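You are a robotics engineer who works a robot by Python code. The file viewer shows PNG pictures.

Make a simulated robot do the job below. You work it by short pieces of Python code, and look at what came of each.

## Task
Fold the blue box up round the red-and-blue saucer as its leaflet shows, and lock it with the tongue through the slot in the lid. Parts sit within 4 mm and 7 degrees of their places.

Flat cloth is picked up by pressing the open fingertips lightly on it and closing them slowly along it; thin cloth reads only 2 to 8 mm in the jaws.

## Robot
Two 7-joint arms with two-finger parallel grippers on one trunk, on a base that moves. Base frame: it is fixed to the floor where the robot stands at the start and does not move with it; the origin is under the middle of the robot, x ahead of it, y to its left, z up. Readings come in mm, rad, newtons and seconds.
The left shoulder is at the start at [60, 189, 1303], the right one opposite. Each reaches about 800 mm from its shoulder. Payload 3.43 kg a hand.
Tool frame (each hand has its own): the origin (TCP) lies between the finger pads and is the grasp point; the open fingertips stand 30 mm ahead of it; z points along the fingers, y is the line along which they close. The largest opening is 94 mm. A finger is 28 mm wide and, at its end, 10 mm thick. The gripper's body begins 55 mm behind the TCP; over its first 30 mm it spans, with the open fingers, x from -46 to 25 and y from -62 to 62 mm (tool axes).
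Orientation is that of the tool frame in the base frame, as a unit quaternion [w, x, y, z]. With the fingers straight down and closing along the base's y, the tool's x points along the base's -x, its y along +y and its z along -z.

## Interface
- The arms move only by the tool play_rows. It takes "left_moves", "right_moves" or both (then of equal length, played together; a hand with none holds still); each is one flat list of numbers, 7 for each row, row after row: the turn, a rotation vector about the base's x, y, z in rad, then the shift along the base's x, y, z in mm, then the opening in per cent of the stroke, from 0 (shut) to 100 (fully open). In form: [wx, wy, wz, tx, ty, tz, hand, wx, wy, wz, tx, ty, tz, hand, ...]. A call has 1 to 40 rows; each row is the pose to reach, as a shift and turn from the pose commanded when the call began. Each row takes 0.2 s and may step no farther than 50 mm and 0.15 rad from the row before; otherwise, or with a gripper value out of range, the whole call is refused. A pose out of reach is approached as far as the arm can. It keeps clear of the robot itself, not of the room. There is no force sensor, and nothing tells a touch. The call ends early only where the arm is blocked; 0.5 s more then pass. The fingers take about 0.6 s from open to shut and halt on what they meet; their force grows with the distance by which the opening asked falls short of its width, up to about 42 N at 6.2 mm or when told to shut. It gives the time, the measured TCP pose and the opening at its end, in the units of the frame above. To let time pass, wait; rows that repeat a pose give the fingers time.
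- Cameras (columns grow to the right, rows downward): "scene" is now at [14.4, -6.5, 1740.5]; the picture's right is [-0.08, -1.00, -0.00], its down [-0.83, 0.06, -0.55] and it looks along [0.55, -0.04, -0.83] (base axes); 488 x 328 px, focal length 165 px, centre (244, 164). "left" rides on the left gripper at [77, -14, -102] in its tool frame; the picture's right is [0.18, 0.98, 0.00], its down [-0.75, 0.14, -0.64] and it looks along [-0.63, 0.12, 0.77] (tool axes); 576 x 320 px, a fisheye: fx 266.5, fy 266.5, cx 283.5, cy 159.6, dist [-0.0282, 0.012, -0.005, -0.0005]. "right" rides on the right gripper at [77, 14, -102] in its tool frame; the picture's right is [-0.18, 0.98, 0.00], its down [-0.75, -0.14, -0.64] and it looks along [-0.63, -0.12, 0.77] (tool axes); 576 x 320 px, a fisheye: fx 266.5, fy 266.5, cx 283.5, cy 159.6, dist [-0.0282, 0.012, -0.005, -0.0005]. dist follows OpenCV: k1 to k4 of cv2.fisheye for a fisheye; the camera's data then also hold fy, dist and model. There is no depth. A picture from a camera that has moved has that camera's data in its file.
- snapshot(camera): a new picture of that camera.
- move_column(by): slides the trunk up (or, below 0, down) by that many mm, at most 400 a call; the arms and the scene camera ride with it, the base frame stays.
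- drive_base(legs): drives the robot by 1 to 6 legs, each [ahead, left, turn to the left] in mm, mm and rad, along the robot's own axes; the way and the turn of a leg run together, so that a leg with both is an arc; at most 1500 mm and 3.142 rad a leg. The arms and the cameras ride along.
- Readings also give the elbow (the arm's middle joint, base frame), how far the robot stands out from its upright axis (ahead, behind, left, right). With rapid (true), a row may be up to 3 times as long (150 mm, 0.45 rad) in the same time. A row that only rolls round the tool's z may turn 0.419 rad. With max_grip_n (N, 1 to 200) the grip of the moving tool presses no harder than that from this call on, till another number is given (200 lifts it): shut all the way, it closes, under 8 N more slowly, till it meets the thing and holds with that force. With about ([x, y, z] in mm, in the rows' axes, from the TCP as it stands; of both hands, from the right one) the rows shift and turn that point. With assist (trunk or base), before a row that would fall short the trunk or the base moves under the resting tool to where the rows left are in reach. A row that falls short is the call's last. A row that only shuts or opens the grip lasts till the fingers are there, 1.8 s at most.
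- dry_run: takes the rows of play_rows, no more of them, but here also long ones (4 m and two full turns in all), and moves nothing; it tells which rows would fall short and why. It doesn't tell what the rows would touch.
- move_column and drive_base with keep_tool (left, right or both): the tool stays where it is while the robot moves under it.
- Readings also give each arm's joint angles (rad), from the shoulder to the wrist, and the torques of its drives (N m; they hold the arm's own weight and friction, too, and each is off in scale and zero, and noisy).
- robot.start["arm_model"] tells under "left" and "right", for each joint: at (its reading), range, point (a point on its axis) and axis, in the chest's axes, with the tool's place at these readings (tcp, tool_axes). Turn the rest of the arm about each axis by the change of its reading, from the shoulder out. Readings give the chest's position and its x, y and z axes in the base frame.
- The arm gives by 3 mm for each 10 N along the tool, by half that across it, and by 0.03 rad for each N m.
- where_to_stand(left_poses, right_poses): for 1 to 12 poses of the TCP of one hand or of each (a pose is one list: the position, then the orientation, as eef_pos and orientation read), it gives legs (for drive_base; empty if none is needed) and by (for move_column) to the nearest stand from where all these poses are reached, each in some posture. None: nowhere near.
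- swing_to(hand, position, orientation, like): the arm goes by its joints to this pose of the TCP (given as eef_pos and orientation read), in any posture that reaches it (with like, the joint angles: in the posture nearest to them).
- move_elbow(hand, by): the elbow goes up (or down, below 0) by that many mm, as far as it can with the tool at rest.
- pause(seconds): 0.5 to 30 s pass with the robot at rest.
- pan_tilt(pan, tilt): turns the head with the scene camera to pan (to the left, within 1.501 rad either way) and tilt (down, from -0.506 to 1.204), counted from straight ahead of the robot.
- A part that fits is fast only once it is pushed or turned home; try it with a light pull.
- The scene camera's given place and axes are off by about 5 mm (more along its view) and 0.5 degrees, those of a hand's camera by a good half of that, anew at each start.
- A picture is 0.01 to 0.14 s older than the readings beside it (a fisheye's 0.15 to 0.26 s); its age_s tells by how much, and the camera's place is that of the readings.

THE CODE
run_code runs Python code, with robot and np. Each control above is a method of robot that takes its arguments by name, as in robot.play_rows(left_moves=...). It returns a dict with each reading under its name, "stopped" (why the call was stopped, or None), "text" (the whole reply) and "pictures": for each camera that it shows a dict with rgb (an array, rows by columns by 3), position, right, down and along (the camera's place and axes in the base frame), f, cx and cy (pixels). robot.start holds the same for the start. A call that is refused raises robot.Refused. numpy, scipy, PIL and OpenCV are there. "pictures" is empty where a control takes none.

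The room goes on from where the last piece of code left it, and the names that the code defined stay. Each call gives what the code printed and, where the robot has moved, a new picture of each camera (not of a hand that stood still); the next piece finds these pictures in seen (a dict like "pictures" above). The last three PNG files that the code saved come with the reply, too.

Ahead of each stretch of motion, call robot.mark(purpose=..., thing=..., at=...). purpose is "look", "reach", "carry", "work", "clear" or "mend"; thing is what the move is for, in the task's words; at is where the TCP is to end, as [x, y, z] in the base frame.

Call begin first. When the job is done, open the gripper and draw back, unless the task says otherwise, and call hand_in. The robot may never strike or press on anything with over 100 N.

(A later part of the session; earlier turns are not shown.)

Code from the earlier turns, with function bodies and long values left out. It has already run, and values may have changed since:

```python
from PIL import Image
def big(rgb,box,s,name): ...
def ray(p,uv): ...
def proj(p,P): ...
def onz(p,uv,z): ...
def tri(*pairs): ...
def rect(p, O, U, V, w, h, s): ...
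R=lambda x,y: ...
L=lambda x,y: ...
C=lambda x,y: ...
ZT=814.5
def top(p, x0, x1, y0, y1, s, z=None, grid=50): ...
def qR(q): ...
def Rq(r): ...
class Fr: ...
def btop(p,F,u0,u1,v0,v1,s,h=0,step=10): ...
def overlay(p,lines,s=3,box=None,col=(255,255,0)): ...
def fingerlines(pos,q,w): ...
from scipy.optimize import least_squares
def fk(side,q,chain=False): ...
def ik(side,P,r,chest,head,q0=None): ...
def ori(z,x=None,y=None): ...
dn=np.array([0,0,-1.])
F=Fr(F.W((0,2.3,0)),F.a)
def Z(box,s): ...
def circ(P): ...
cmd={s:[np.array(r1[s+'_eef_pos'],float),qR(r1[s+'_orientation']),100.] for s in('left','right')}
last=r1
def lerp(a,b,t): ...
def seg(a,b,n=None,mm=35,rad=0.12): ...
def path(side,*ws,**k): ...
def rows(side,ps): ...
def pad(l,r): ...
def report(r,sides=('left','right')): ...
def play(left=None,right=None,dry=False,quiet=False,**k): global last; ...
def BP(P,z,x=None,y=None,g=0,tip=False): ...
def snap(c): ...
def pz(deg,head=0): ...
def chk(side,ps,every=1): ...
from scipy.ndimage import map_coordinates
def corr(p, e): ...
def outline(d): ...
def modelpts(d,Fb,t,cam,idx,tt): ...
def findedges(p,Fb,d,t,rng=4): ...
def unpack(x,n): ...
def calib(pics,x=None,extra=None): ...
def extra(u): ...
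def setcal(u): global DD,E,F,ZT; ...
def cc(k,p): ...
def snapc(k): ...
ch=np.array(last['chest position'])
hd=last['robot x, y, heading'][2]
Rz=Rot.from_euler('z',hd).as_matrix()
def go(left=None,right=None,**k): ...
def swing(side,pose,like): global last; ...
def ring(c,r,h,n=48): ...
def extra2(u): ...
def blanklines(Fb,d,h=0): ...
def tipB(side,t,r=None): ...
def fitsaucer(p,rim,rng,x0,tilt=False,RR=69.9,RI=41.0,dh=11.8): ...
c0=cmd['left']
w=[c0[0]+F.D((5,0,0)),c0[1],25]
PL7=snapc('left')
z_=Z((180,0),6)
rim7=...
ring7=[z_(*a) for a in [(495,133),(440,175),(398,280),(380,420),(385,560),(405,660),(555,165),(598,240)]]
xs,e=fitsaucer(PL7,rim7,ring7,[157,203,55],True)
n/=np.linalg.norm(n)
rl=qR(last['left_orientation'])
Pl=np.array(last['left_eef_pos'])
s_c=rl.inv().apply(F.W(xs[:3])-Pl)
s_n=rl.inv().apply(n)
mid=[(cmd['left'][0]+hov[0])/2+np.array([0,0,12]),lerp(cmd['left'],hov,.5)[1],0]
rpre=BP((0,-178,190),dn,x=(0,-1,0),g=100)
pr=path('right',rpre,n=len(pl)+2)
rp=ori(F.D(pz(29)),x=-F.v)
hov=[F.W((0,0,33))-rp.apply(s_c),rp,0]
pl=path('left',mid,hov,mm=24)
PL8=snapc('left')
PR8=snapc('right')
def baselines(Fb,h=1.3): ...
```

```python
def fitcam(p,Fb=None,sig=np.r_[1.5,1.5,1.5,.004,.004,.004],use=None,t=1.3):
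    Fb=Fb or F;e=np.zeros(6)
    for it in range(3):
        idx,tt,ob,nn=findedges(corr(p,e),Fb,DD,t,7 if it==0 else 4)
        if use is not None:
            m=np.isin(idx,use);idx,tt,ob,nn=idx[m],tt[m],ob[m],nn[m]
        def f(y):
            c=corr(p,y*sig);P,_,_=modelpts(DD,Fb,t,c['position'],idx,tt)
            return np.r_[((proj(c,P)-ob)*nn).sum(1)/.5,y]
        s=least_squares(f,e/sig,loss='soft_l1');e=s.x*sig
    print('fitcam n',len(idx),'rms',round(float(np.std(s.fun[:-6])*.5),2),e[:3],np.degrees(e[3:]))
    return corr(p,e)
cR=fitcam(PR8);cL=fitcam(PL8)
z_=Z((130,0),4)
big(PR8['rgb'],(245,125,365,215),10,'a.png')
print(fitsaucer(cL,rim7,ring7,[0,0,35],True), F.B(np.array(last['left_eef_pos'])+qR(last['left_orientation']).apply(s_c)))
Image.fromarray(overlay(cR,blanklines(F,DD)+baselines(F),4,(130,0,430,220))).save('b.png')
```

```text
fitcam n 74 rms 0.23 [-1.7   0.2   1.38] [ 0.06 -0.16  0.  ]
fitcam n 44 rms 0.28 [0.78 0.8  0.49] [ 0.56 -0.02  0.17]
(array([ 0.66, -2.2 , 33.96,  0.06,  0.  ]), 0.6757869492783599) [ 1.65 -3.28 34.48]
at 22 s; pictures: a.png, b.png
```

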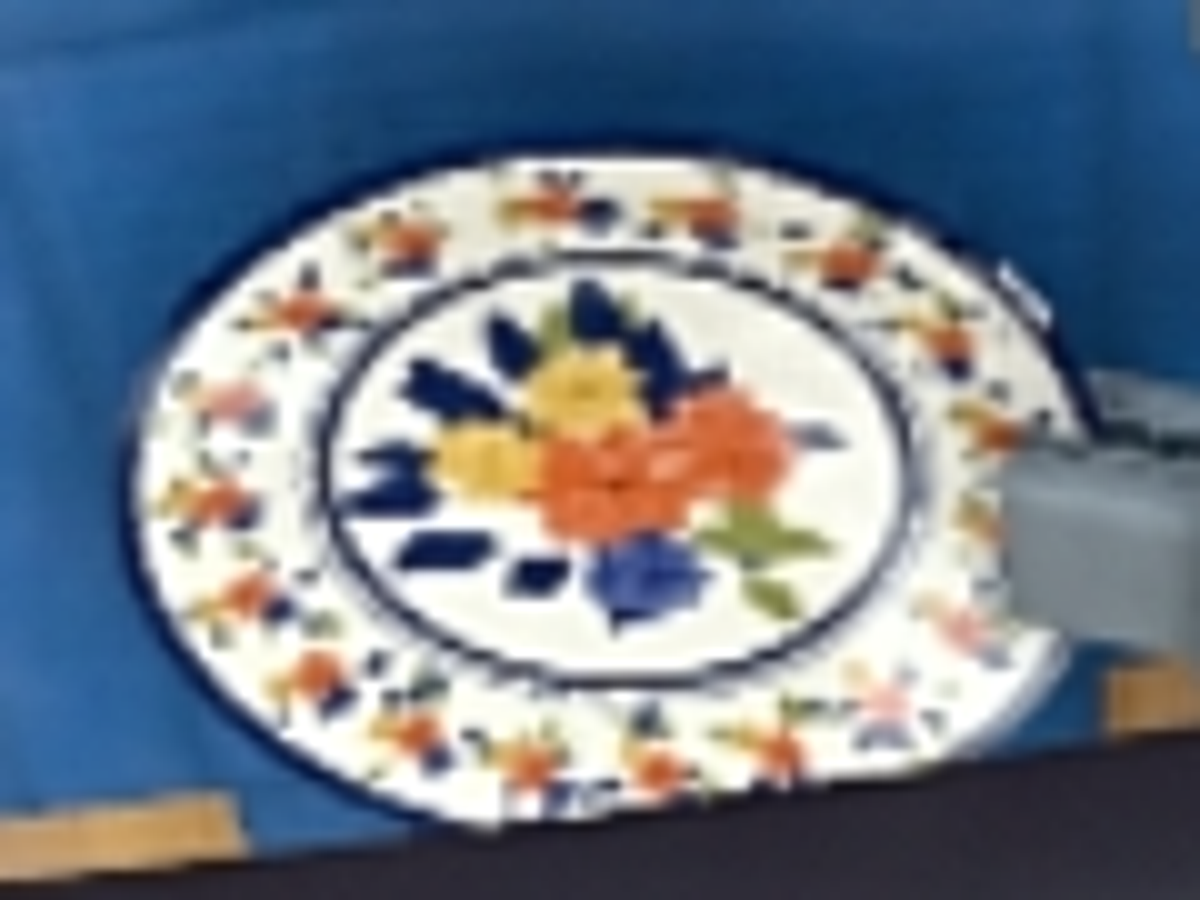

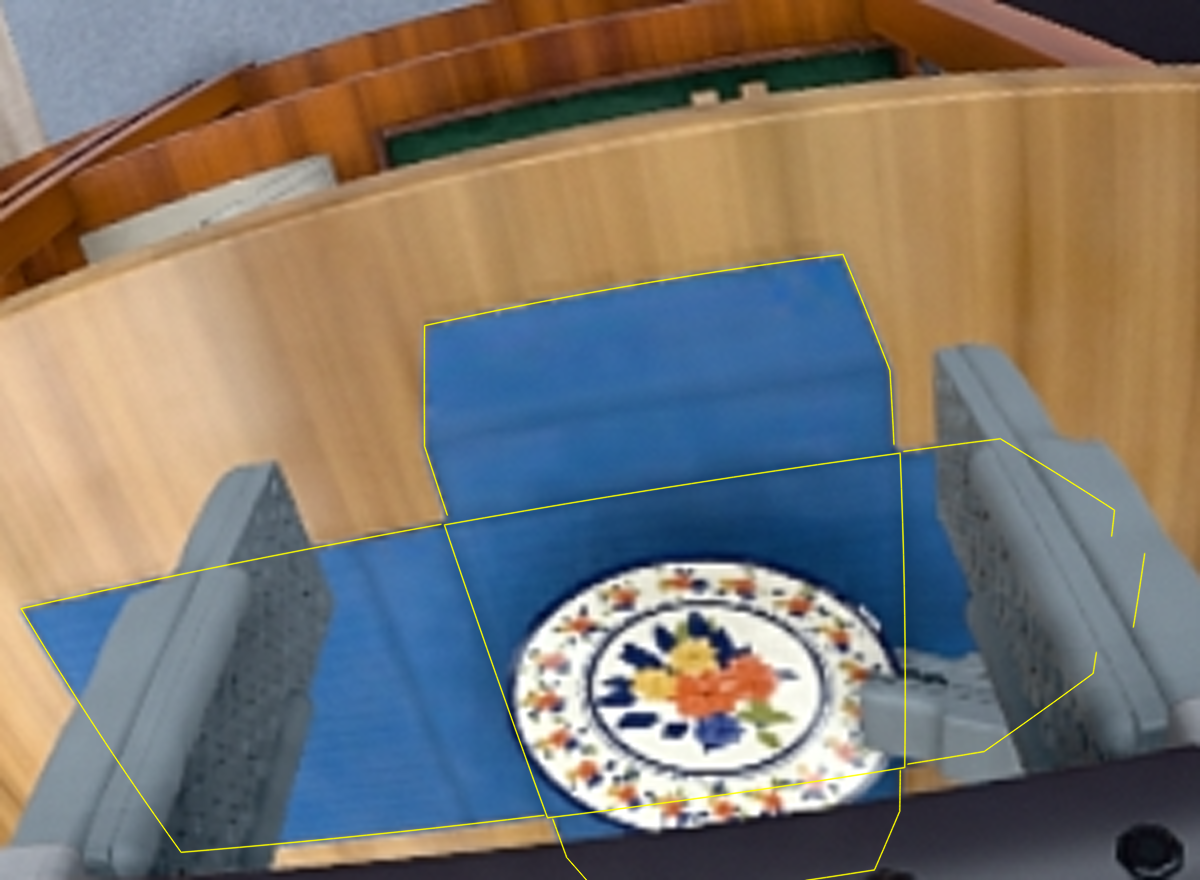

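```python
z_=Z((245,125),10)
ringR8=[z_(*a) for a in [(620,257),(480,275),(370,355),(325,460),(345,560),(440,645),(600,686),(760,668),(870,590),(908,480),(880,385),(780,295)]]
rimR8=[z_(*a) for a in [(620,132),(440,160),(260,245),(150,365),(115,480),(135,600),(220,725),(360,820),(980,755),(1070,655),(1100,400),(980,250),(800,155)]]
print(fitsaucer(cR,rimR8,ringR8,[0,0,35],True))
whR=z_(668,467);whL=Z((180,0),4)(336,301)
X,e=tri((cR,whR),(cL,whL));print(F.B(X),e)
for h in (20,22,24): print(h,circ(F.B(onz(cR,ringR8,ZT+h))),circ(F.B(onz(cL,ring7,ZT+h))))
```

```text
(array([ 0.66,  3.02, 28.86,  0.07, -0.03]), 0.3861662811592906)
[-8.04 -6.68 24.19] [0.10102215317821148, 0.1917554316892288]
20 (array([-0.77,  0.48]), np.float64(41.573596012527304), np.float64(1.4907156408816433)) (array([ 1.57, -0.21]), np.float64(40.952969366018266), np.float64(1.9520906528219926))
22 (array([-0.86, -1.42]), np.float64(41.265649209379994), np.float64(1.479673509335638)) (array([-2.11, -1.98]), np.float64(40.048434166984435), np.float64(1.9089744945917952))
24 (array([-0.96, -3.32]), np.float64(40.95770240623269), np.float64(1.4686313777896132)) (array([-5.79, -3.75]), np.float64(39.14389896795056), np.float64(1.865858336361556))
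at 22 s; pictures: none, as the robot has not moved
```

```python
P8=np.array(last['left_eef_pos'])
tgt=P8+F.D((0.7,1.8,-12.5))
print(F.B(tgt),F.B(cmd['left'][0]))
go(left=path('left',[tgt+F.D((-0.7,1.2,0)),cmd['left'][1],0],n=3))
print(F.B(last['left_eef_pos'])-F.B(tgt))
PR9=snapc('right');cR=fitcam(PR9)
Image.fromarray(overlay(cR,baselines(F)+[ring((0,0),41,7),ring((0,0),69.9,18.7)],8,(235,110,375,215))).save('a.png')
```

```text
[-81.86  -2.04  39.02] [-84.25  -0.41  49.86]
left box [-81.76  -2.1   38.82] err [ 0.8  -1.27 -0.2 ] rot err deg [0.2 0.1 0.1] w 2.7 q [-0.878, 0.459, 1.464, 1.218, 0.881, -1.065, 1.569] tq [0.12, -9.15, -7.63, -1.47, 0.0, -1.58, -0.02]
[ 0.1  -0.07 -0.2 ]
fitcam n 74 rms 0.21 [-1.13  0.2   0.36] [ 0.08 -0.12  0.  ]
at 23 s; pictures: scene, left, a.png
```

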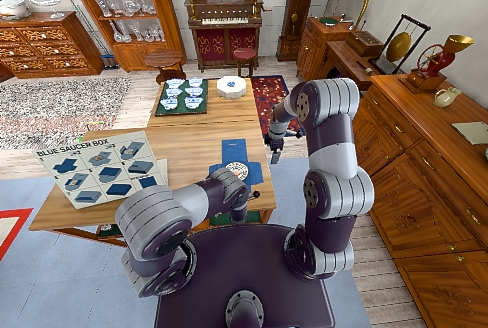

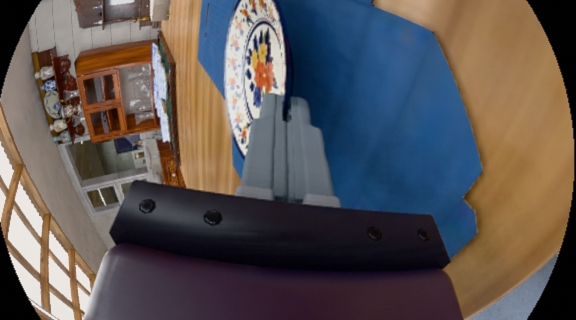

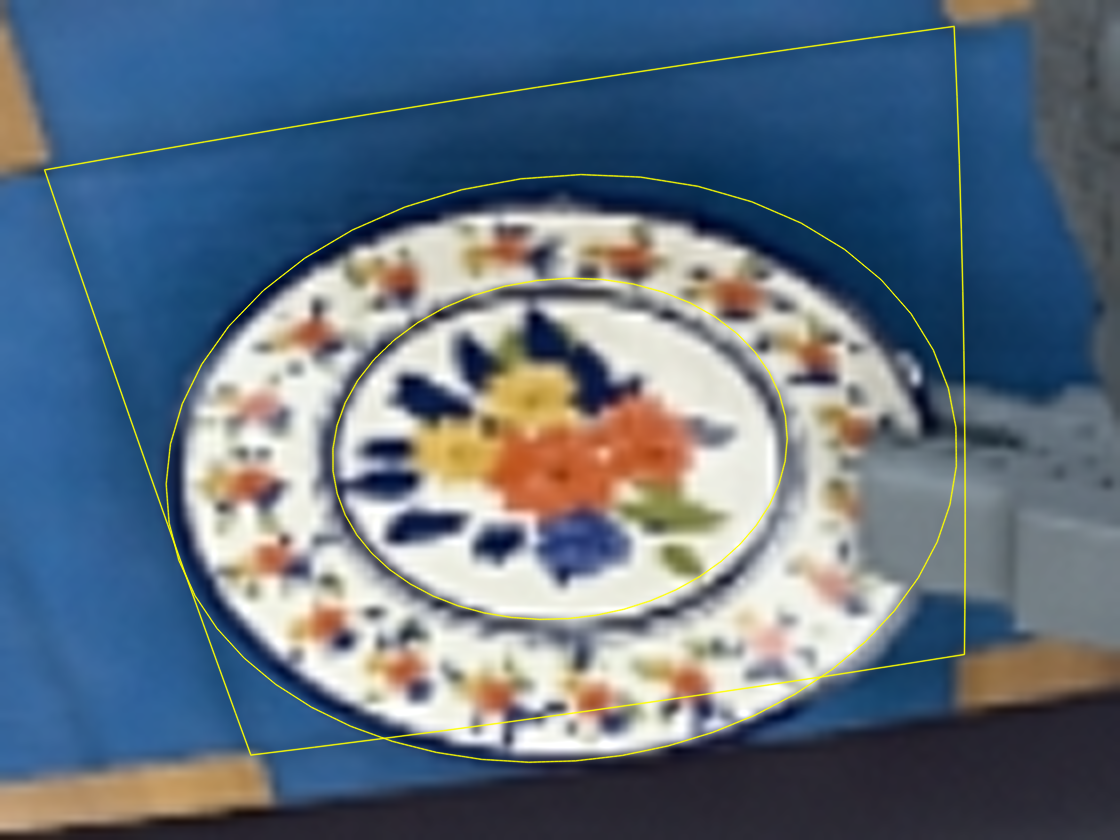

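```python
c0=cmd['left'];w=c0[0]+F.D((0,0,-2.6))
go(left=[[w,c0[1],0],[w,c0[1],6],[w,c0[1],12],[w,c0[1],19],[w,c0[1],27]])
robot.mark(purpose="clear",thing="red-and-blue saucer",at=list(F.W((-112,10,115))))
a=[w+F.D((-22,0,1.5)),c0[1],27];b=[w+F.D((-34,2,25)),c0[1],35];c=[w+F.D((-36,20,85)),c0[1],50]
go(left=path('left',a,n=3)+seg(a,b,1)+seg(b,c,2))
PR10=snapc('right');cR=fitcam(PR10)
Image.fromarray(overlay(cR,baselines(F)+[ring((0,0),41,7),ring((0,0),69.9,18.7)],8,(235,110,375,215))).save('a.png')
```

```text
left box [-82.01  -1.34  37.62] err [ 0.55 -0.51  1.2 ] rot err deg [ 0.2  0.  -0.1] w 25.2 q [-0.876, 0.469, 1.464, 1.21, 0.878, -1.066, 1.569] tq [0.14, -8.06, -6.75, -0.85, -0.2, -0.75, -0.01]
left hand would fall short: row 4, 5, 6 (row 4: the arm would meet the robot's body; short by 27.0 mm and 0.0 rad; the last pose is in reach with the trunk moved by -100.0 mm; with assist the robot looks for a place from which the rows are in reach)
Traceback (most recent call last):
  File "code29", line 6, in <module>
    go(left=path('left',a,n=3)+seg(a,b,1)+seg(b,c,2))
    ~~^^^^^^^^^^^^^^^^^^^^^^^^^^^^^^^^^^^^^^^^^^^^^^^
  File "code17", line 9, in go
    print(d['text']);raise RuntimeError('not reachable')
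                     ^^^^^^^^^^^^^^^^^^^^^^^^^^^^^^^^^^^
RuntimeError: not reachable
at 24 s; pictures: scene, left
```

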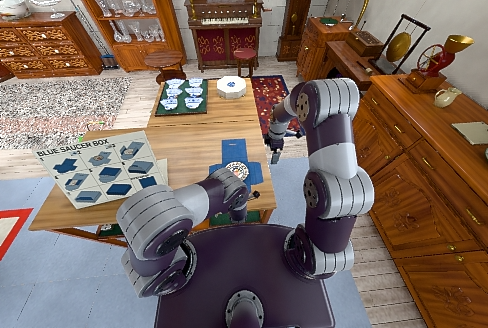

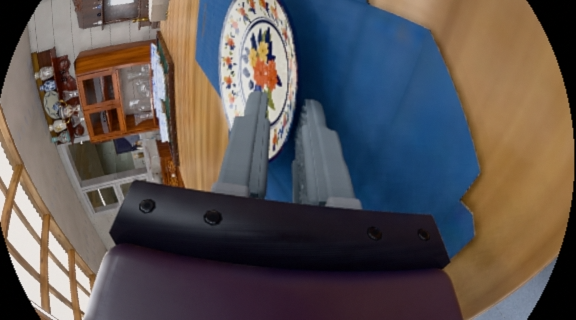

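```python
PR10=snapc('right');cR=fitcam(PR10)
Image.fromarray(overlay(cR,baselines(F)+[ring((0,0),41,7),ring((0,0),69.9,18.7)],8,(235,110,375,215))).save('a.png')
c0=cmd['left'];w=c0[0]
a=[w+F.D((-19,4,3)),c0[1],27]
b=[w+F.D((-24,30,35)),ori(F.D(pz(34)),x=-F.v),35]
c=[w+F.D((-15,90,100)),ori(F.D(pz(42,-8)),x=-F.v),50]
pl=path('left',a,n=3)+seg(a,b,2)+seg(b,c,3)
chk('left',pl);play(left=pl,dry=True)
lpre=BP((0,178,130),dn,x=(0,1,0),g=50)
q1,_=ik('left',c[0],c[1],ch,hd,last['left_joint angles'])
qg,e=ik('left',lpre[0],lpre[1],ch,hd,[0,0.6,0.4,1.5,0,0.7,-1.5]);print(qg,e)
for t in np.linspace(0,1,6):
    P,O_,pts=fk('left',q1+(qg-q1)*t,True);print(F.B(Rz@P+ch),F.B(Rz@(P+O_@[77,-14,-102])+ch))
```

```text
fitcam n 73 rms 0.24 [-1.12  0.03  0.46] [ 0.08 -0.13  0.  ]
left 0 0.0 [-0.9, 0.47, 1.47, 1.21, 0.89, -1.07, 1.58]
left 1 0.0 [-0.91, 0.46, 1.48, 1.23, 0.9, -1.08, 1.59]
left 2 0.0 [-0.93, 0.45, 1.49, 1.24, 0.91, -1.09, 1.6]
left 3 0.0 [-0.89, 0.32, 1.5, 1.36, 0.87, -1.05, 1.61]
left 4 0.0 [-0.84, 0.21, 1.49, 1.48, 0.82, -1.0, 1.6]
left 5 0.0 [-0.72, 0.05, 1.47, 1.63, 0.66, -0.94, 1.61]
left 6 0.0 [-0.58, -0.08, 1.43, 1.77, 0.49, -0.86, 1.62]
left 7 0.0 [-0.43, -0.19, 1.37, 1.88, 0.3, -0.76, 1.63]
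every row is in reach
[-0.02  0.58  0.44  1.54 -0.    0.59 -1.55] 0.0001256692256574763
[-97.56  89.16 136.41] [-169.1    23.12  220.38]
[-70.06  88.11 125.33] [-163.33   27.51  189.81]
[-45.47  96.08 119.01] [-156.01   67.79  178.26]
[-24.83 113.98 117.54] [-130.88  131.66  188.04]
[ -9.29 141.69 121.1 ] [-80.99 199.87 210.55]
[  0. 178. 130.] [-14. 255. 232.]
at 24 s; pictures: scene, a.png
```

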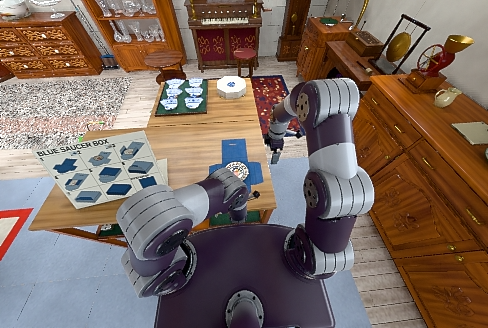

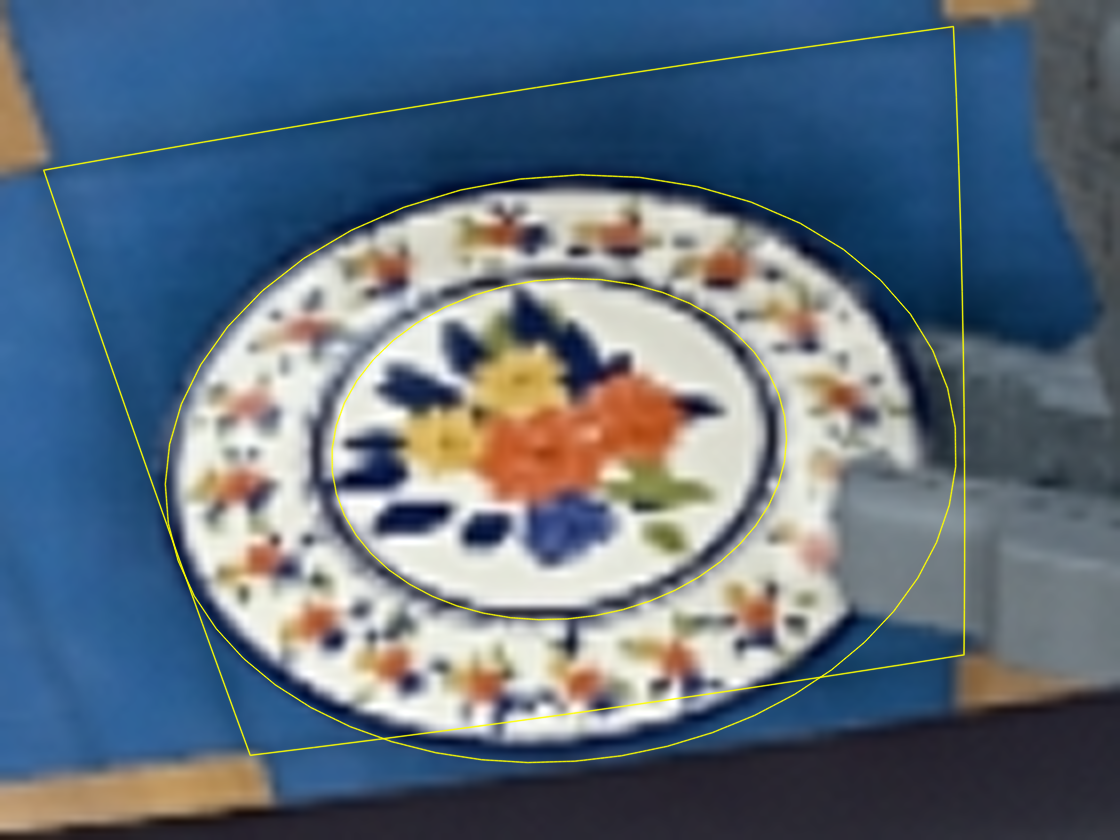

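```python
def autoring(p,c,r,h,rng=3.0,n=60,mind=45):
    t=np.linspace(0,2*np.pi,n,endpoint=False);P=F.W(np.c_[c[0]+r*np.cos(t),c[1]+r*np.sin(t),h+0*t]);Q=F.W(np.c_[c[0]+(r+1)*np.cos(t),c[1]+(r+1)*np.sin(t),h+0*t])
    uv=proj(p,P);tg=np.roll(uv,-1,0)-np.roll(uv,1,0);tg/=np.linalg.norm(tg,axis=1)[:,None];nn=np.c_[tg[:,1],-tg[:,0]]
    g=p['rgb'].astype(float)[...,:2].mean(2);ss=np.arange(-rng,rng+.01,.25);out=[]
    for a,b in zip(uv,nn):
        q=a+ss[:,None]*b
        if q.min()<1 or q[:,1].max()>g.shape[0]-2: continue
        f=map_coordinates(g,[q[:,1],q[:,0]],order=3);k=np.argmin(f)
        if 4<k<len(ss)-5 and min(f[:k].max(),f[k:].max())-f[k]>mind and max(f[:k].max(),f[k:].max())>170: out.append(q[k])
    return np.array(out)
PL10=snapc('left');cL=fitcam(PL10)
rR=autoring(cR,(2.7,-1),41,7);rL=autoring(cL,(2.7,-1),41,7,4.5)
print(len(rR),len(rL))
for h in (5,6,7,8): print(h,circ(F.B(onz(cR,rR,ZT+h))),circ(F.B(onz(cL,rL,ZT+h))))
Image.fromarray(overlay(cL,blanklines(F,DD)+[ring((0,0),41,7),ring((0,0),68.5,18)],6,(180,0,400,200))).save('a.png')
```

```text
fitcam n 47 rms 0.2 [1.3  1.33 1.81] [ 0.56  0.11 -0.  ]
57 35
5 (array([2.6 , 0.32]), np.float64(41.05414135385431), np.float64(0.34041370019210476)) (array([8.7 , 0.37]), np.float64(41.84756133086698), np.float64(0.25350876278561835))
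6 (array([ 2.54, -0.58]), np.float64(40.91039436533389), np.float64(0.33922177551313293)) (array([ 6.81, -0.5 ]), np.float64(41.39112705767251), np.float64(0.2507437250101708))
7 (array([ 2.48, -1.48]), np.float64(40.766647376813445), np.float64(0.3380298508341601)) (array([ 4.92, -1.36]), np.float64(40.93469278447805), np.float64(0.24797868723470948))
8 (array([ 2.42, -2.38]), np.float64(40.62290038829301), np.float64(0.33683792615518454)) (array([ 3.04, -2.23]), np.float64(40.47825851128359), np.float64(0.2452136494592525))
at 24 s; pictures: a.png
```

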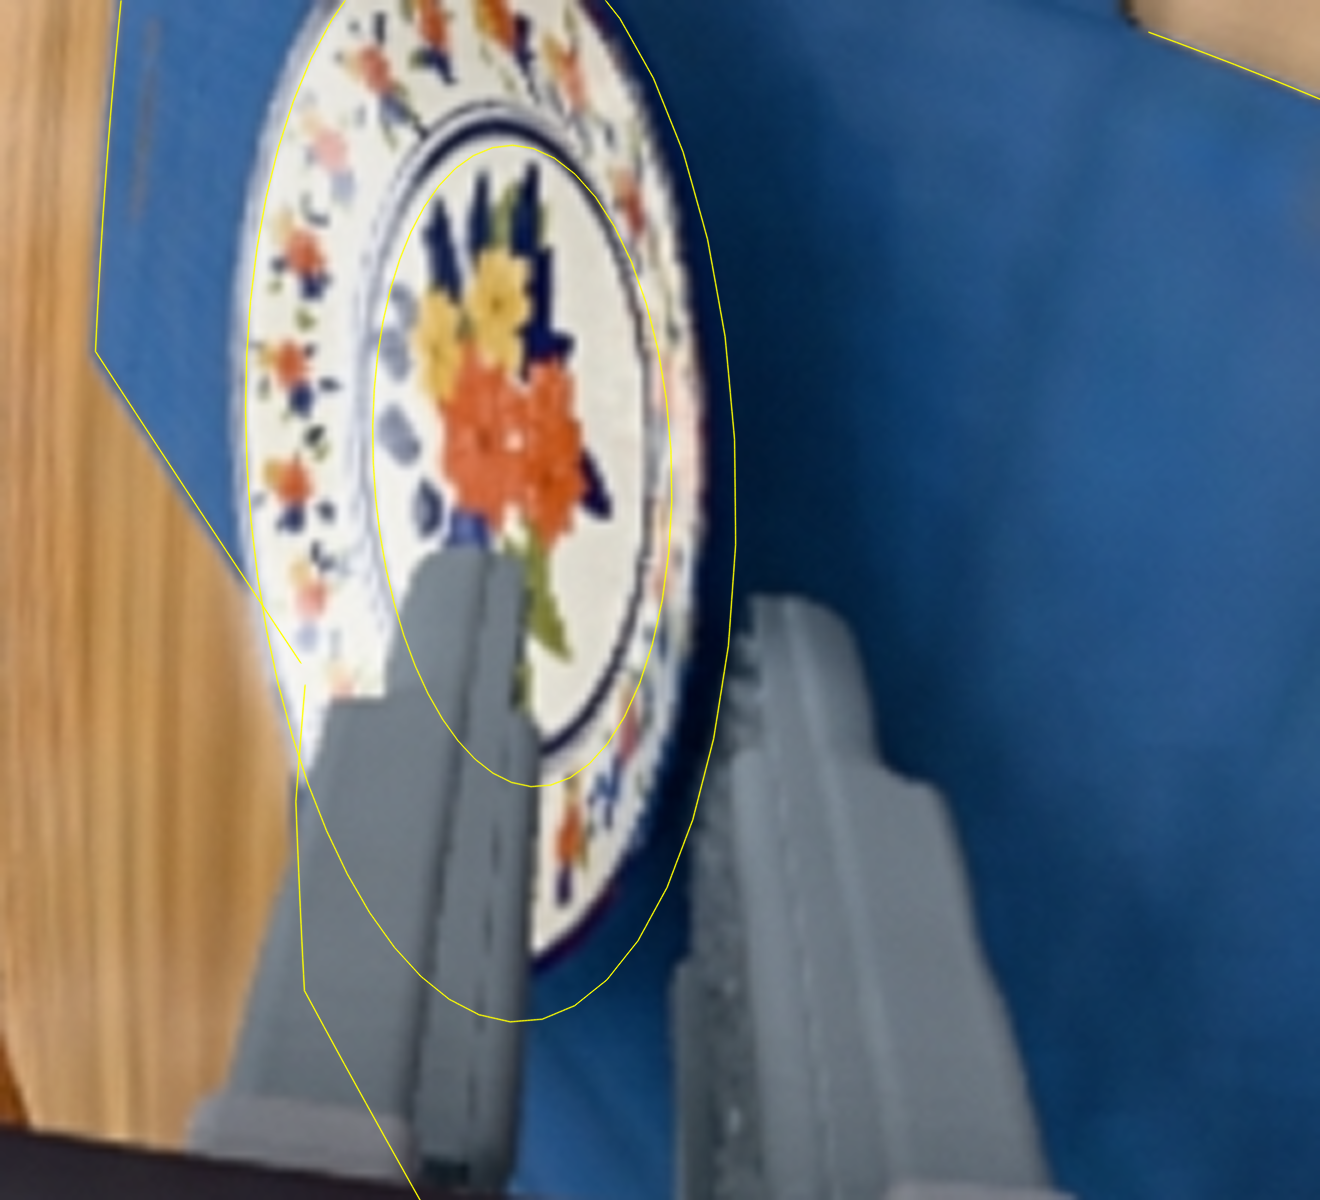

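```python
robot.mark(purpose="mend",thing="red-and-blue saucer",at=list(cmd['left'][0]+F.D((-2.5,1.5,0))))
c0=cmd['left'];w=c0[0];print(F.B(last['left_eef_pos']))
w1=w+F.D((0,0,1.0));w2=w+F.D((-2.7,1.6,2.2))
go(left=[[w,c0[1],17],[w1,c0[1],8],[w1,c0[1],0],[w+F.D((0,0,2.5)),c0[1],0],[w2,c0[1],0]])
PR11=snapc('right');cR=fitcam(PR11);PL11=snapc('left');cL=fitcam(PL11)
rR=autoring(cR,(0,0),41,10,4);rL=autoring(cL,(0,0),41,10,5)
print(len(rR),len(rL))
for h in (8,9,10,11,12): print(h,circ(F.B(onz(cR,rR,ZT+h))),circ(F.B(onz(cL,rL,ZT+h))))
Image.fromarray(overlay(cR,baselines(F)+[ring((0,0),40.7,7.7),ring((0,0),68.5,18.7)],8,(235,110,375,215))).save('a.png')
```

```text
[-82.01  -1.34  37.62]
left box [-84.31   0.22  38.92] err [ 0.96 -0.54  0.3 ] rot err deg [0.3 0.2 0.1] w 2.9 q [-0.881, 0.452, 1.47, 1.227, 0.883, -1.068, 1.574] tq [0.33, -8.95, -7.21, -0.57, -0.03, -1.23, 0.02]
fitcam n 75 rms 0.23 [-1.06  0.28  0.19] [ 0.09 -0.1   0.05]
fitcam n 53 rms 0.24 [0.67 0.31 0.79] [ 0.59 -0.11  0.19]
53 30
8 (array([1.5 , 1.97]), np.float64(41.20515277972256), np.float64(1.4723484420605475)) (array([3.63, 1.57]), np.float64(41.31456763373992), np.float64(1.2587516222069277))
9 (array([1.44, 1.06]), np.float64(41.0594818620596), np.float64(1.4671433078915026)) (array([1.74, 0.69]), np.float64(40.85802770836907), np.float64(1.244841991667949))
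10 (array([1.38, 0.14]), np.float64(40.91381094439664), np.float64(1.4619381737224524)) (array([-0.15, -0.18]), np.float64(40.40148778299817), np.float64(1.2309323611289864))
11 (array([ 1.33, -0.77]), np.float64(40.768140026733676), np.float64(1.4567330395534042)) (array([-2.03, -1.05]), np.float64(39.94494785762727), np.float64(1.2170227305900072))
12 (array([ 1.27, -1.68]), np.float64(40.622469109070714), np.float64(1.4515279053843504)) (array([-3.92, -1.93]), np.float64(39.488407932256386), np.float64(1.203113100051035))
at 26 s; pictures: scene, left, a.png
```

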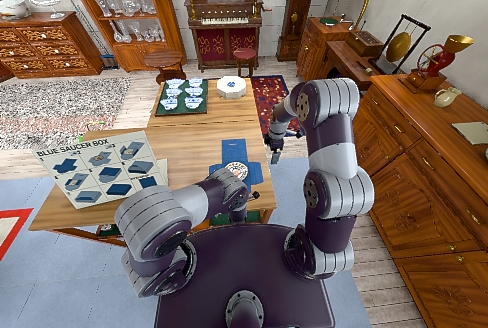

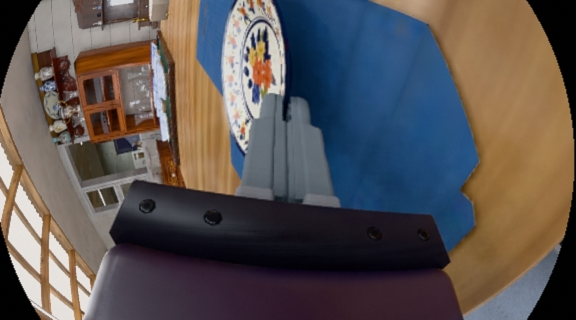

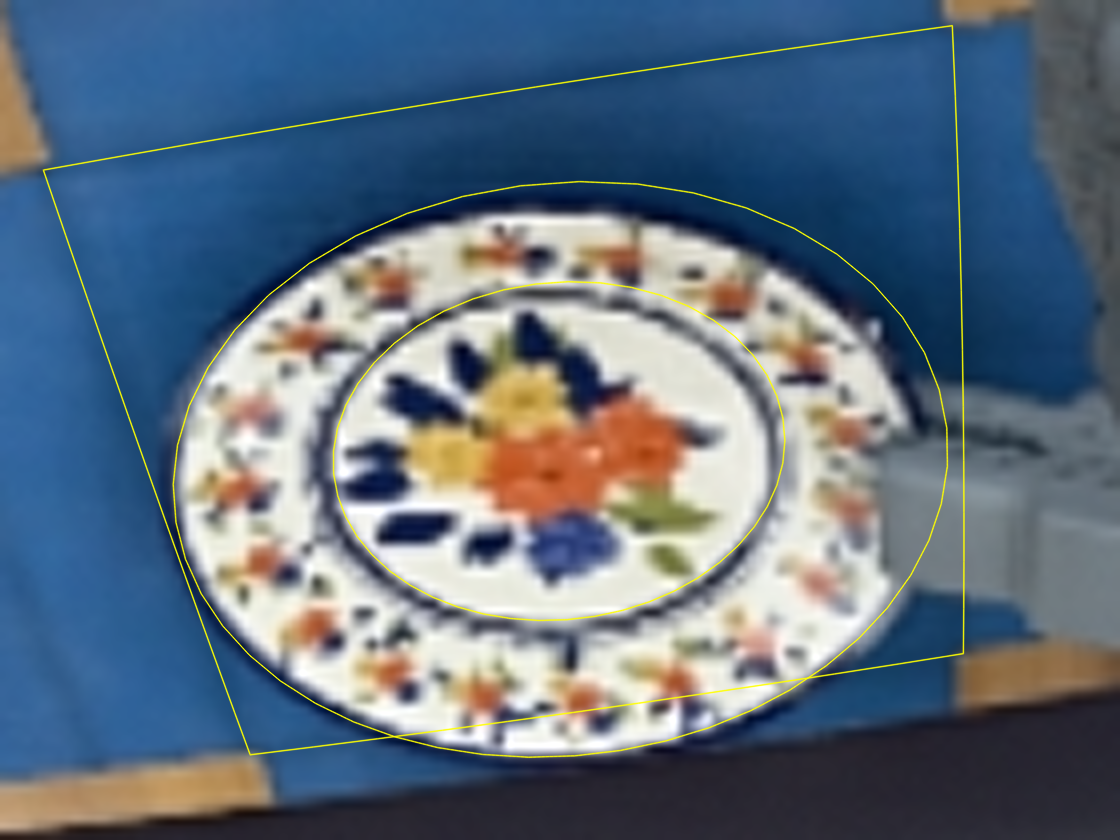

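```python
c0=cmd['left'];w=c0[0]+F.D((-3.8,1.1,0.8));w2=w+F.D((0,0,-2.3))
go(left=[[w,c0[1],0],[w2,c0[1],0],[w2,c0[1],6],[w2,c0[1],12],[w2,c0[1],18],[w2,c0[1],24]])
PR11=snapc('right');cR=fitcam(PR11);PL11=snapc('left');cL=fitcam(PL11)
rR=autoring(cR,(0,0),41,7.5,4);rL=autoring(cL,(0,0),41,7.5,5)
print(len(rR),len(rL))
for h in (6,7,8,9): print(h,circ(F.B(onz(cR,rR,ZT+h))),circ(F.B(onz(cL,rL,ZT+h))))
Image.fromarray(overlay(cR,baselines(F)+[ring((0,0),40.7,7.7),ring((0,0),68.5,18.7)],8,(235,110,375,215))).save('a.png')
```

```text
left box [-89.2    1.36  37.82] err [-0.14 -0.5   0.7 ] rot err deg [ 0.1  0.1 -0. ] w 23.3 q [-0.89, 0.452, 1.478, 1.23, 0.883, -1.077, 1.587] tq [0.27, -9.23, -7.11, -0.57, -0.02, -1.09, -0.06]
fitcam n 75 rms 0.23 [-0.91  0.31  0.32] [ 0.11 -0.1   0.02]
fitcam n 44 rms 0.21 [1.27 2.16 0.62] [ 0.52 -0.08  0.  ]
54 40
6 (array([-0.45,  2.52]), np.float64(40.873502330467936), np.float64(0.3872159014544533)) (array([3.46, 2.2 ]), np.float64(41.24435102747888), np.float64(0.24103768036588932))
7 (array([-0.5 ,  1.61]), np.float64(40.73003196829798), np.float64(0.3858567322506402)) (array([1.54, 1.34]), np.float64(40.7932984236521), np.float64(0.2384016666903032))
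8 (array([-0.54,  0.7 ]), np.float64(40.58656160612801), np.float64(0.3844975630468295)) (array([-0.38,  0.48]), np.float64(40.3422458198253), np.float64(0.23576565301470817))
9 (array([-0.59, -0.21]), np.float64(40.443091243958065), np.float64(0.38313839384300913)) (array([-2.29, -0.37]), np.float64(39.89119321599854), np.float64(0.23312963933911646))
at 27 s; pictures: scene, left, a.png
```

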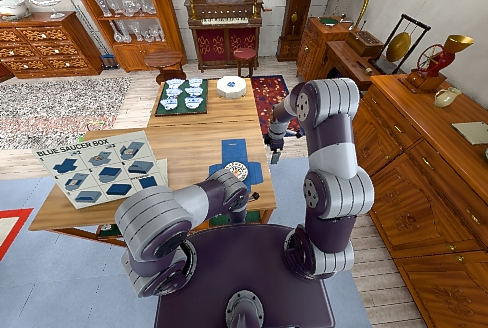

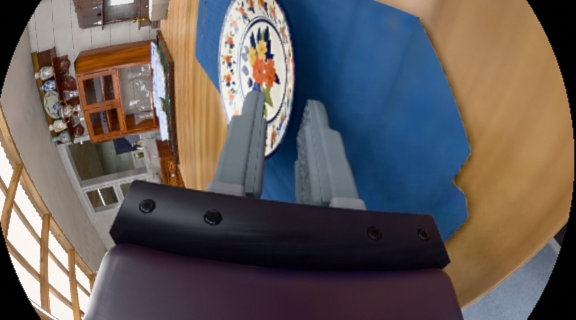

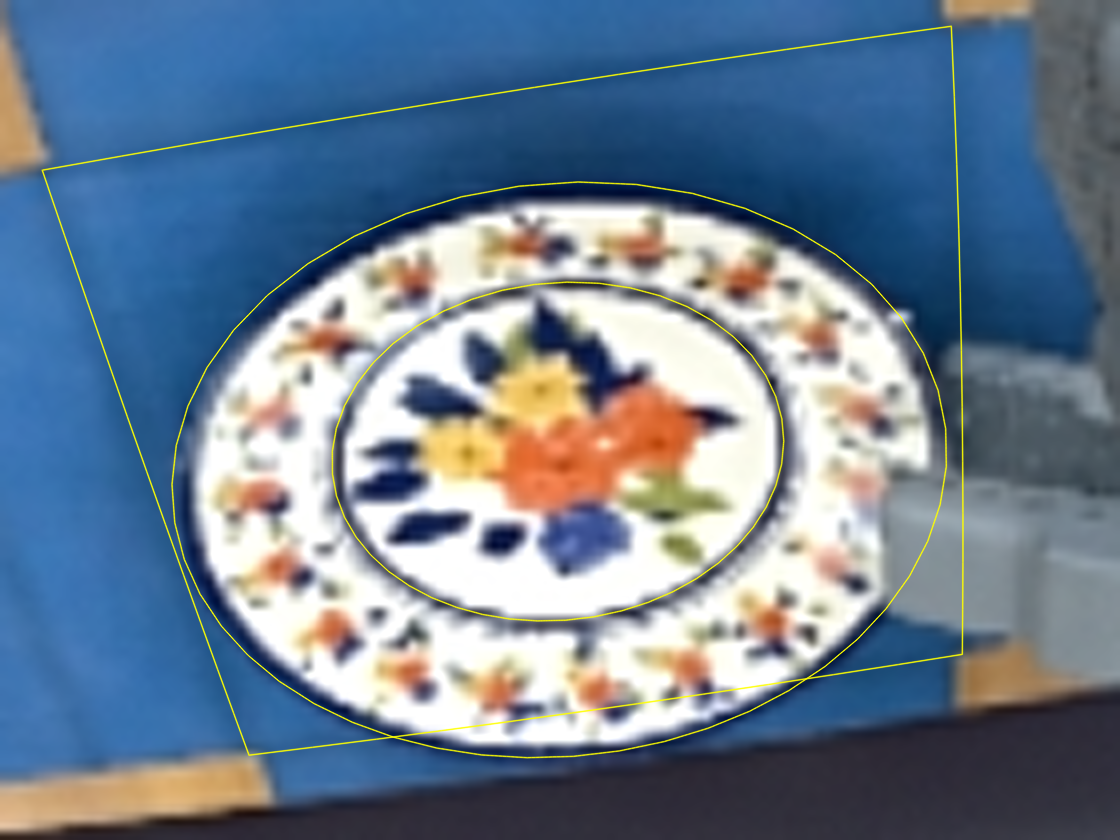

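```python
robot.mark(purpose="clear",thing="red-and-blue saucer",at=list(F.W((-100,90,135))))
c0=cmd['left'];w=c0[0]
a=[w+F.D((-13,4,2.5)),c0[1],27]
b=[w+F.D((-18,30,35)),ori(F.D(pz(34)),x=-F.v),35]
c=[w+F.D((-8,90,100)),ori(F.D(pz(42,-8)),x=-F.v),50]
go(left=path('left',a,n=2)+seg(a,b,2)+seg(b,c,3))
robot.mark(purpose="reach",thing="left side flap of the blue box",at=list(F.W((0,165,30))))
lpre=BP((0,172,120),dn,x=(0,1,0),g=50)
qg,e=ik('left',lpre[0],lpre[1],ch,hd,qg)
swing('left',lpre,qg)
PL12=snapc('left');cL=fitcam(PL12);PR12=snapc('right');cR=fitcam(PR12);PS12=snapc('scene')
```

```text
left box [-97.93  92.65 138.72] err [-0.87  0.79  1.6 ] rot err deg [-0.2  0.1  0.1] w 47.3 q [-0.4, -0.103, 1.276, 1.958, 0.262, -0.829, 1.665] tq [-0.04, -5.51, -7.97, -1.1, -0.02, -1.04, -0.03]
None
left box [  0.5  173.66 119.82] err [ 0.5   1.66 -0.18] rot err deg [-0.1 -0.1  0.1] w 47.3 q [-0.028, 0.569, 0.511, 1.497, 0.0, 0.562, -1.539] tq [0.7, -11.93, -9.79, -3.03, 0.0, -0.06, -0.06]
fitcam n 61 rms 0.16 [0.54 0.19 0.22] [-0.03  0.06  0.17]
fitcam n 81 rms 0.21 [-0.3   0.41 -0.62] [ 0.06 -0.07 -0.05]
at 33 s; pictures: scene, left
```

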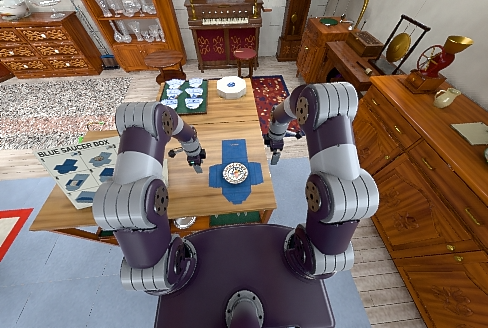

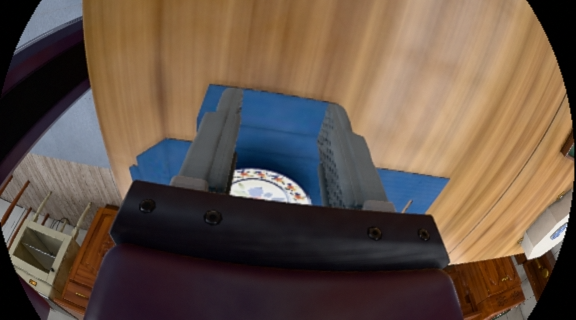

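```python
robot.mark(purpose="reach",thing="side flaps of the blue box",at=list(F.W((0,165,30))))
l=BP((0,167,36),dn,x=(0,1,0),g=50);r=BP((0,-167,36),dn,x=(0,-1,0),g=50)
l1=BP((0,168,48),dn,x=(0,1,0),g=50);r1=BP((0,-168,48),dn,x=(0,-1,0),g=50)
go(left=path('left',l1,n=5)+seg(l1,l,2),right=path('right',r1,n=5)+seg(r1,r,2))
PL13=snapc('left');PR13=snapc('right')
def two(a,b,name='a.png'): Image.fromarray(np.vstack([a,b])).save(name)
two(overlay(PL13,blanklines(F,DD),4,(100,30,460,200)),overlay(PR13,blanklines(F,DD),4,(100,30,460,200)))
cL=fitcam(PL13);cR=fitcam(PR13)
```

```text
left box [ -0.3  167.09  36.32] err [-0.3   0.09  0.32] rot err deg [0.  0.  0.1] w 47.3 q [-0.042, 0.775, 0.562, 1.384, 0.0, 0.421, -1.527] tq [0.26, -13.36, -9.19, -2.09, -0.05, -0.13, -0.04]
right box [  -1.59 -165.71   38.62] err [-1.59  1.29  2.62] rot err deg [ 0.  -0.2 -0.1] w 47.1 q [-0.07, 0.77, 0.555, 1.401, -0.005, 0.41, -1.496] tq [-0.2, -8.98, -8.94, -2.4, -0.09, -0.08, -0.01]
fitcam n 38 rms 0.2 [0.09 1.48 1.89] [0.15 0.04 0.1 ]
fitcam n 45 rms 0.38 [-0.51 -0.75 -0.77] [-0.14 -0.25  0.11]
at 35 s; pictures: scene, right, left, a.png
```

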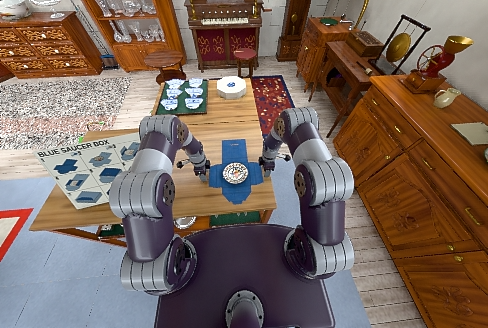

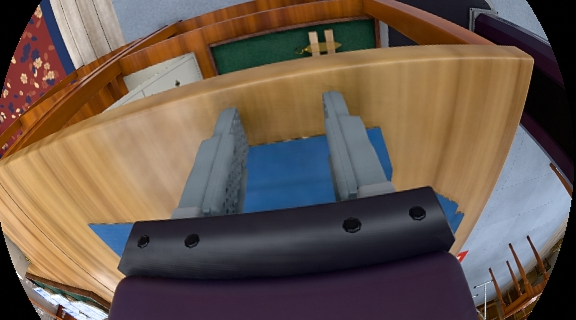

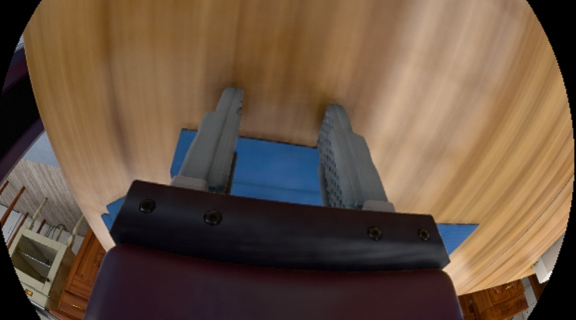

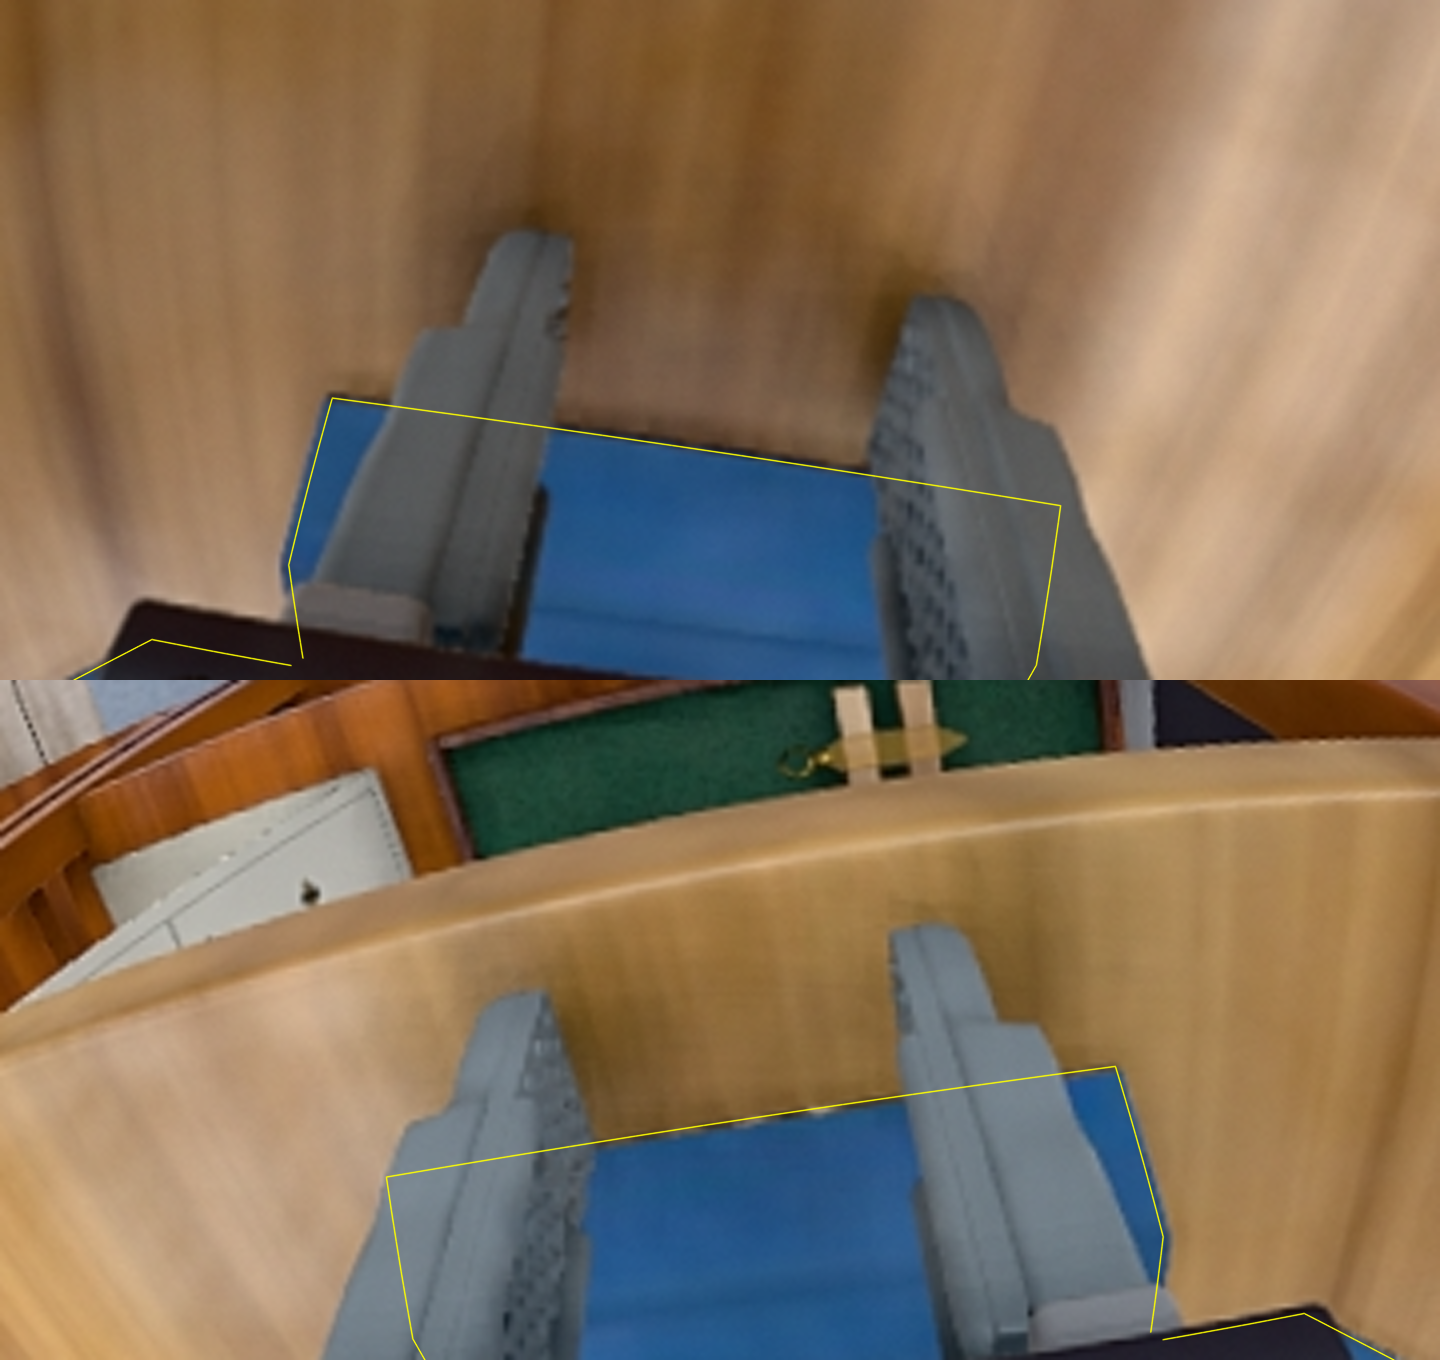

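```python
def both(u,v,z,g=50,lean=0,dl=(0,0,0),dr=(0,0,0),tip=(0,0,0)):
    a=np.radians(lean)
    l=BP(np.array((u,v,z),float)+dl,(0,-np.sin(a),-np.cos(a)),x=(0,1,0),g=g,tip=tip)
    r=BP(np.array((u,-v,z),float)+dr,(0,np.sin(a),-np.cos(a)),x=(0,-1,0),g=g,tip=tip)
    return l,r
def goboth(ps,**k): return go(left=[p[0] for p in ps],right=[p[1] for p in ps],**k)
goboth([both(0,165,32),both(0,164,29.5)])
goboth([both(0,164,27.5)])
```

```text
left box [  1.83 163.47  30.42] err [ 1.83 -0.53  0.92] rot err deg [0.  0.  0.1] w 47.3 q [-0.051, 0.792, 0.562, 1.37, 0.0, 0.415, -1.518] tq [0.47, -13.39, -9.03, -2.09, -0.13, -0.04, -0.01]
right box [  -2.48 -162.     30.42] err [-2.48  2.    0.92] rot err deg [ 0.  -0.2 -0.1] w 47.1 q [-0.075, 0.789, 0.557, 1.388, -0.005, 0.401, -1.491] tq [0.04, -9.15, -8.9, -2.24, -0.1, -0.01, -0.03]
left box [  1.64 163.41  30.42] err [ 1.64 -0.59  2.92] rot err deg [-0.  -0.3  0.1] w 46.8 q [-0.051, 0.794, 0.562, 1.37, 0.0, 0.412, -1.518] tq [0.26, -10.68, -7.67, -1.19, -0.06, 0.31, -0.04]
right box [  -2.36 -162.07   30.12] err [-2.36  1.93  2.62] rot err deg [ 0.1 -0.1 -0.1] w 47.1 q [-0.075, 0.794, 0.555, 1.384, -0.003, 0.403, -1.492] tq [-0.02, -7.51, -8.09, -2.07, 0.05, -0.12, -0.04]
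at 36 s; pictures: scene, right, left
```

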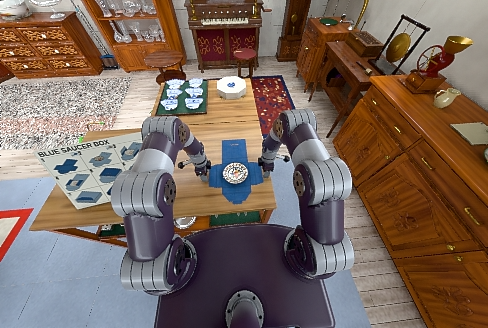

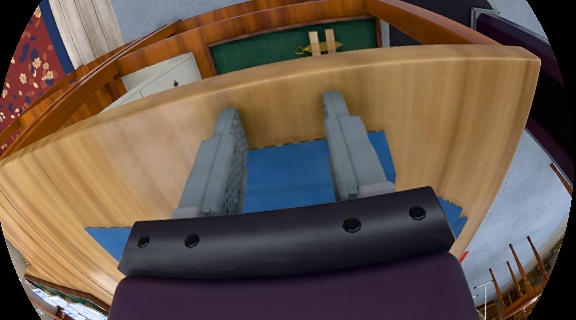

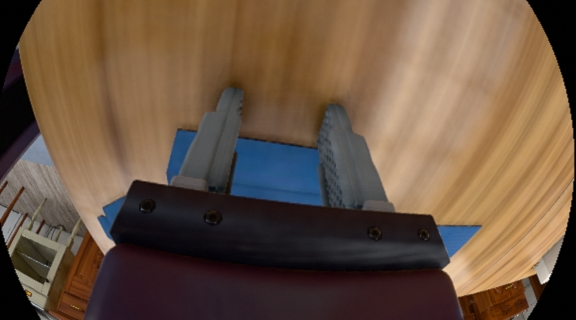

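```python
robot.mark(purpose="work",thing="side walls and side flaps of the blue box",at=list(F.W((0,60,62))))
goboth([both(0,161,29,dr=(1,-1,0),dl=(-1,0,0)),both(0,157.5,29,dr=(1,-1,0),dl=(-1,0,0))])
def look(box=(100,30,460,200),s=4,name='a.png',lines=None):
    global PLx,PRx
    PLx=snapc('left');PRx=snapc('right')
    two(overlay(PLx,lines or [],s,box),overlay(PRx,lines or [],s,box),name)
look(lines=blanklines(F,DD))
```

```text
left box [ -2.82 159.01  29.82] err [-1.82  1.51  0.82] rot err deg [ 0.1 -0.1  0.2] w 46.8 q [-0.063, 0.789, 0.565, 1.377, -0.005, 0.41, -1.501] tq [-1.95, -10.69, -7.92, -1.8, 0.39, -0.21, -0.07]
right box [   0.36 -157.82   30.22] err [-0.64  0.68  1.22] rot err deg [-0.2 -0.  -0.1] w 47.1 q [-0.084, 0.801, 0.55, 1.375, -0.005, 0.414, -1.484] tq [-1.89, -8.79, -7.99, -1.73, 0.25, -0.05, 0.08]
at 37 s; pictures: scene, right, left, a.png
```

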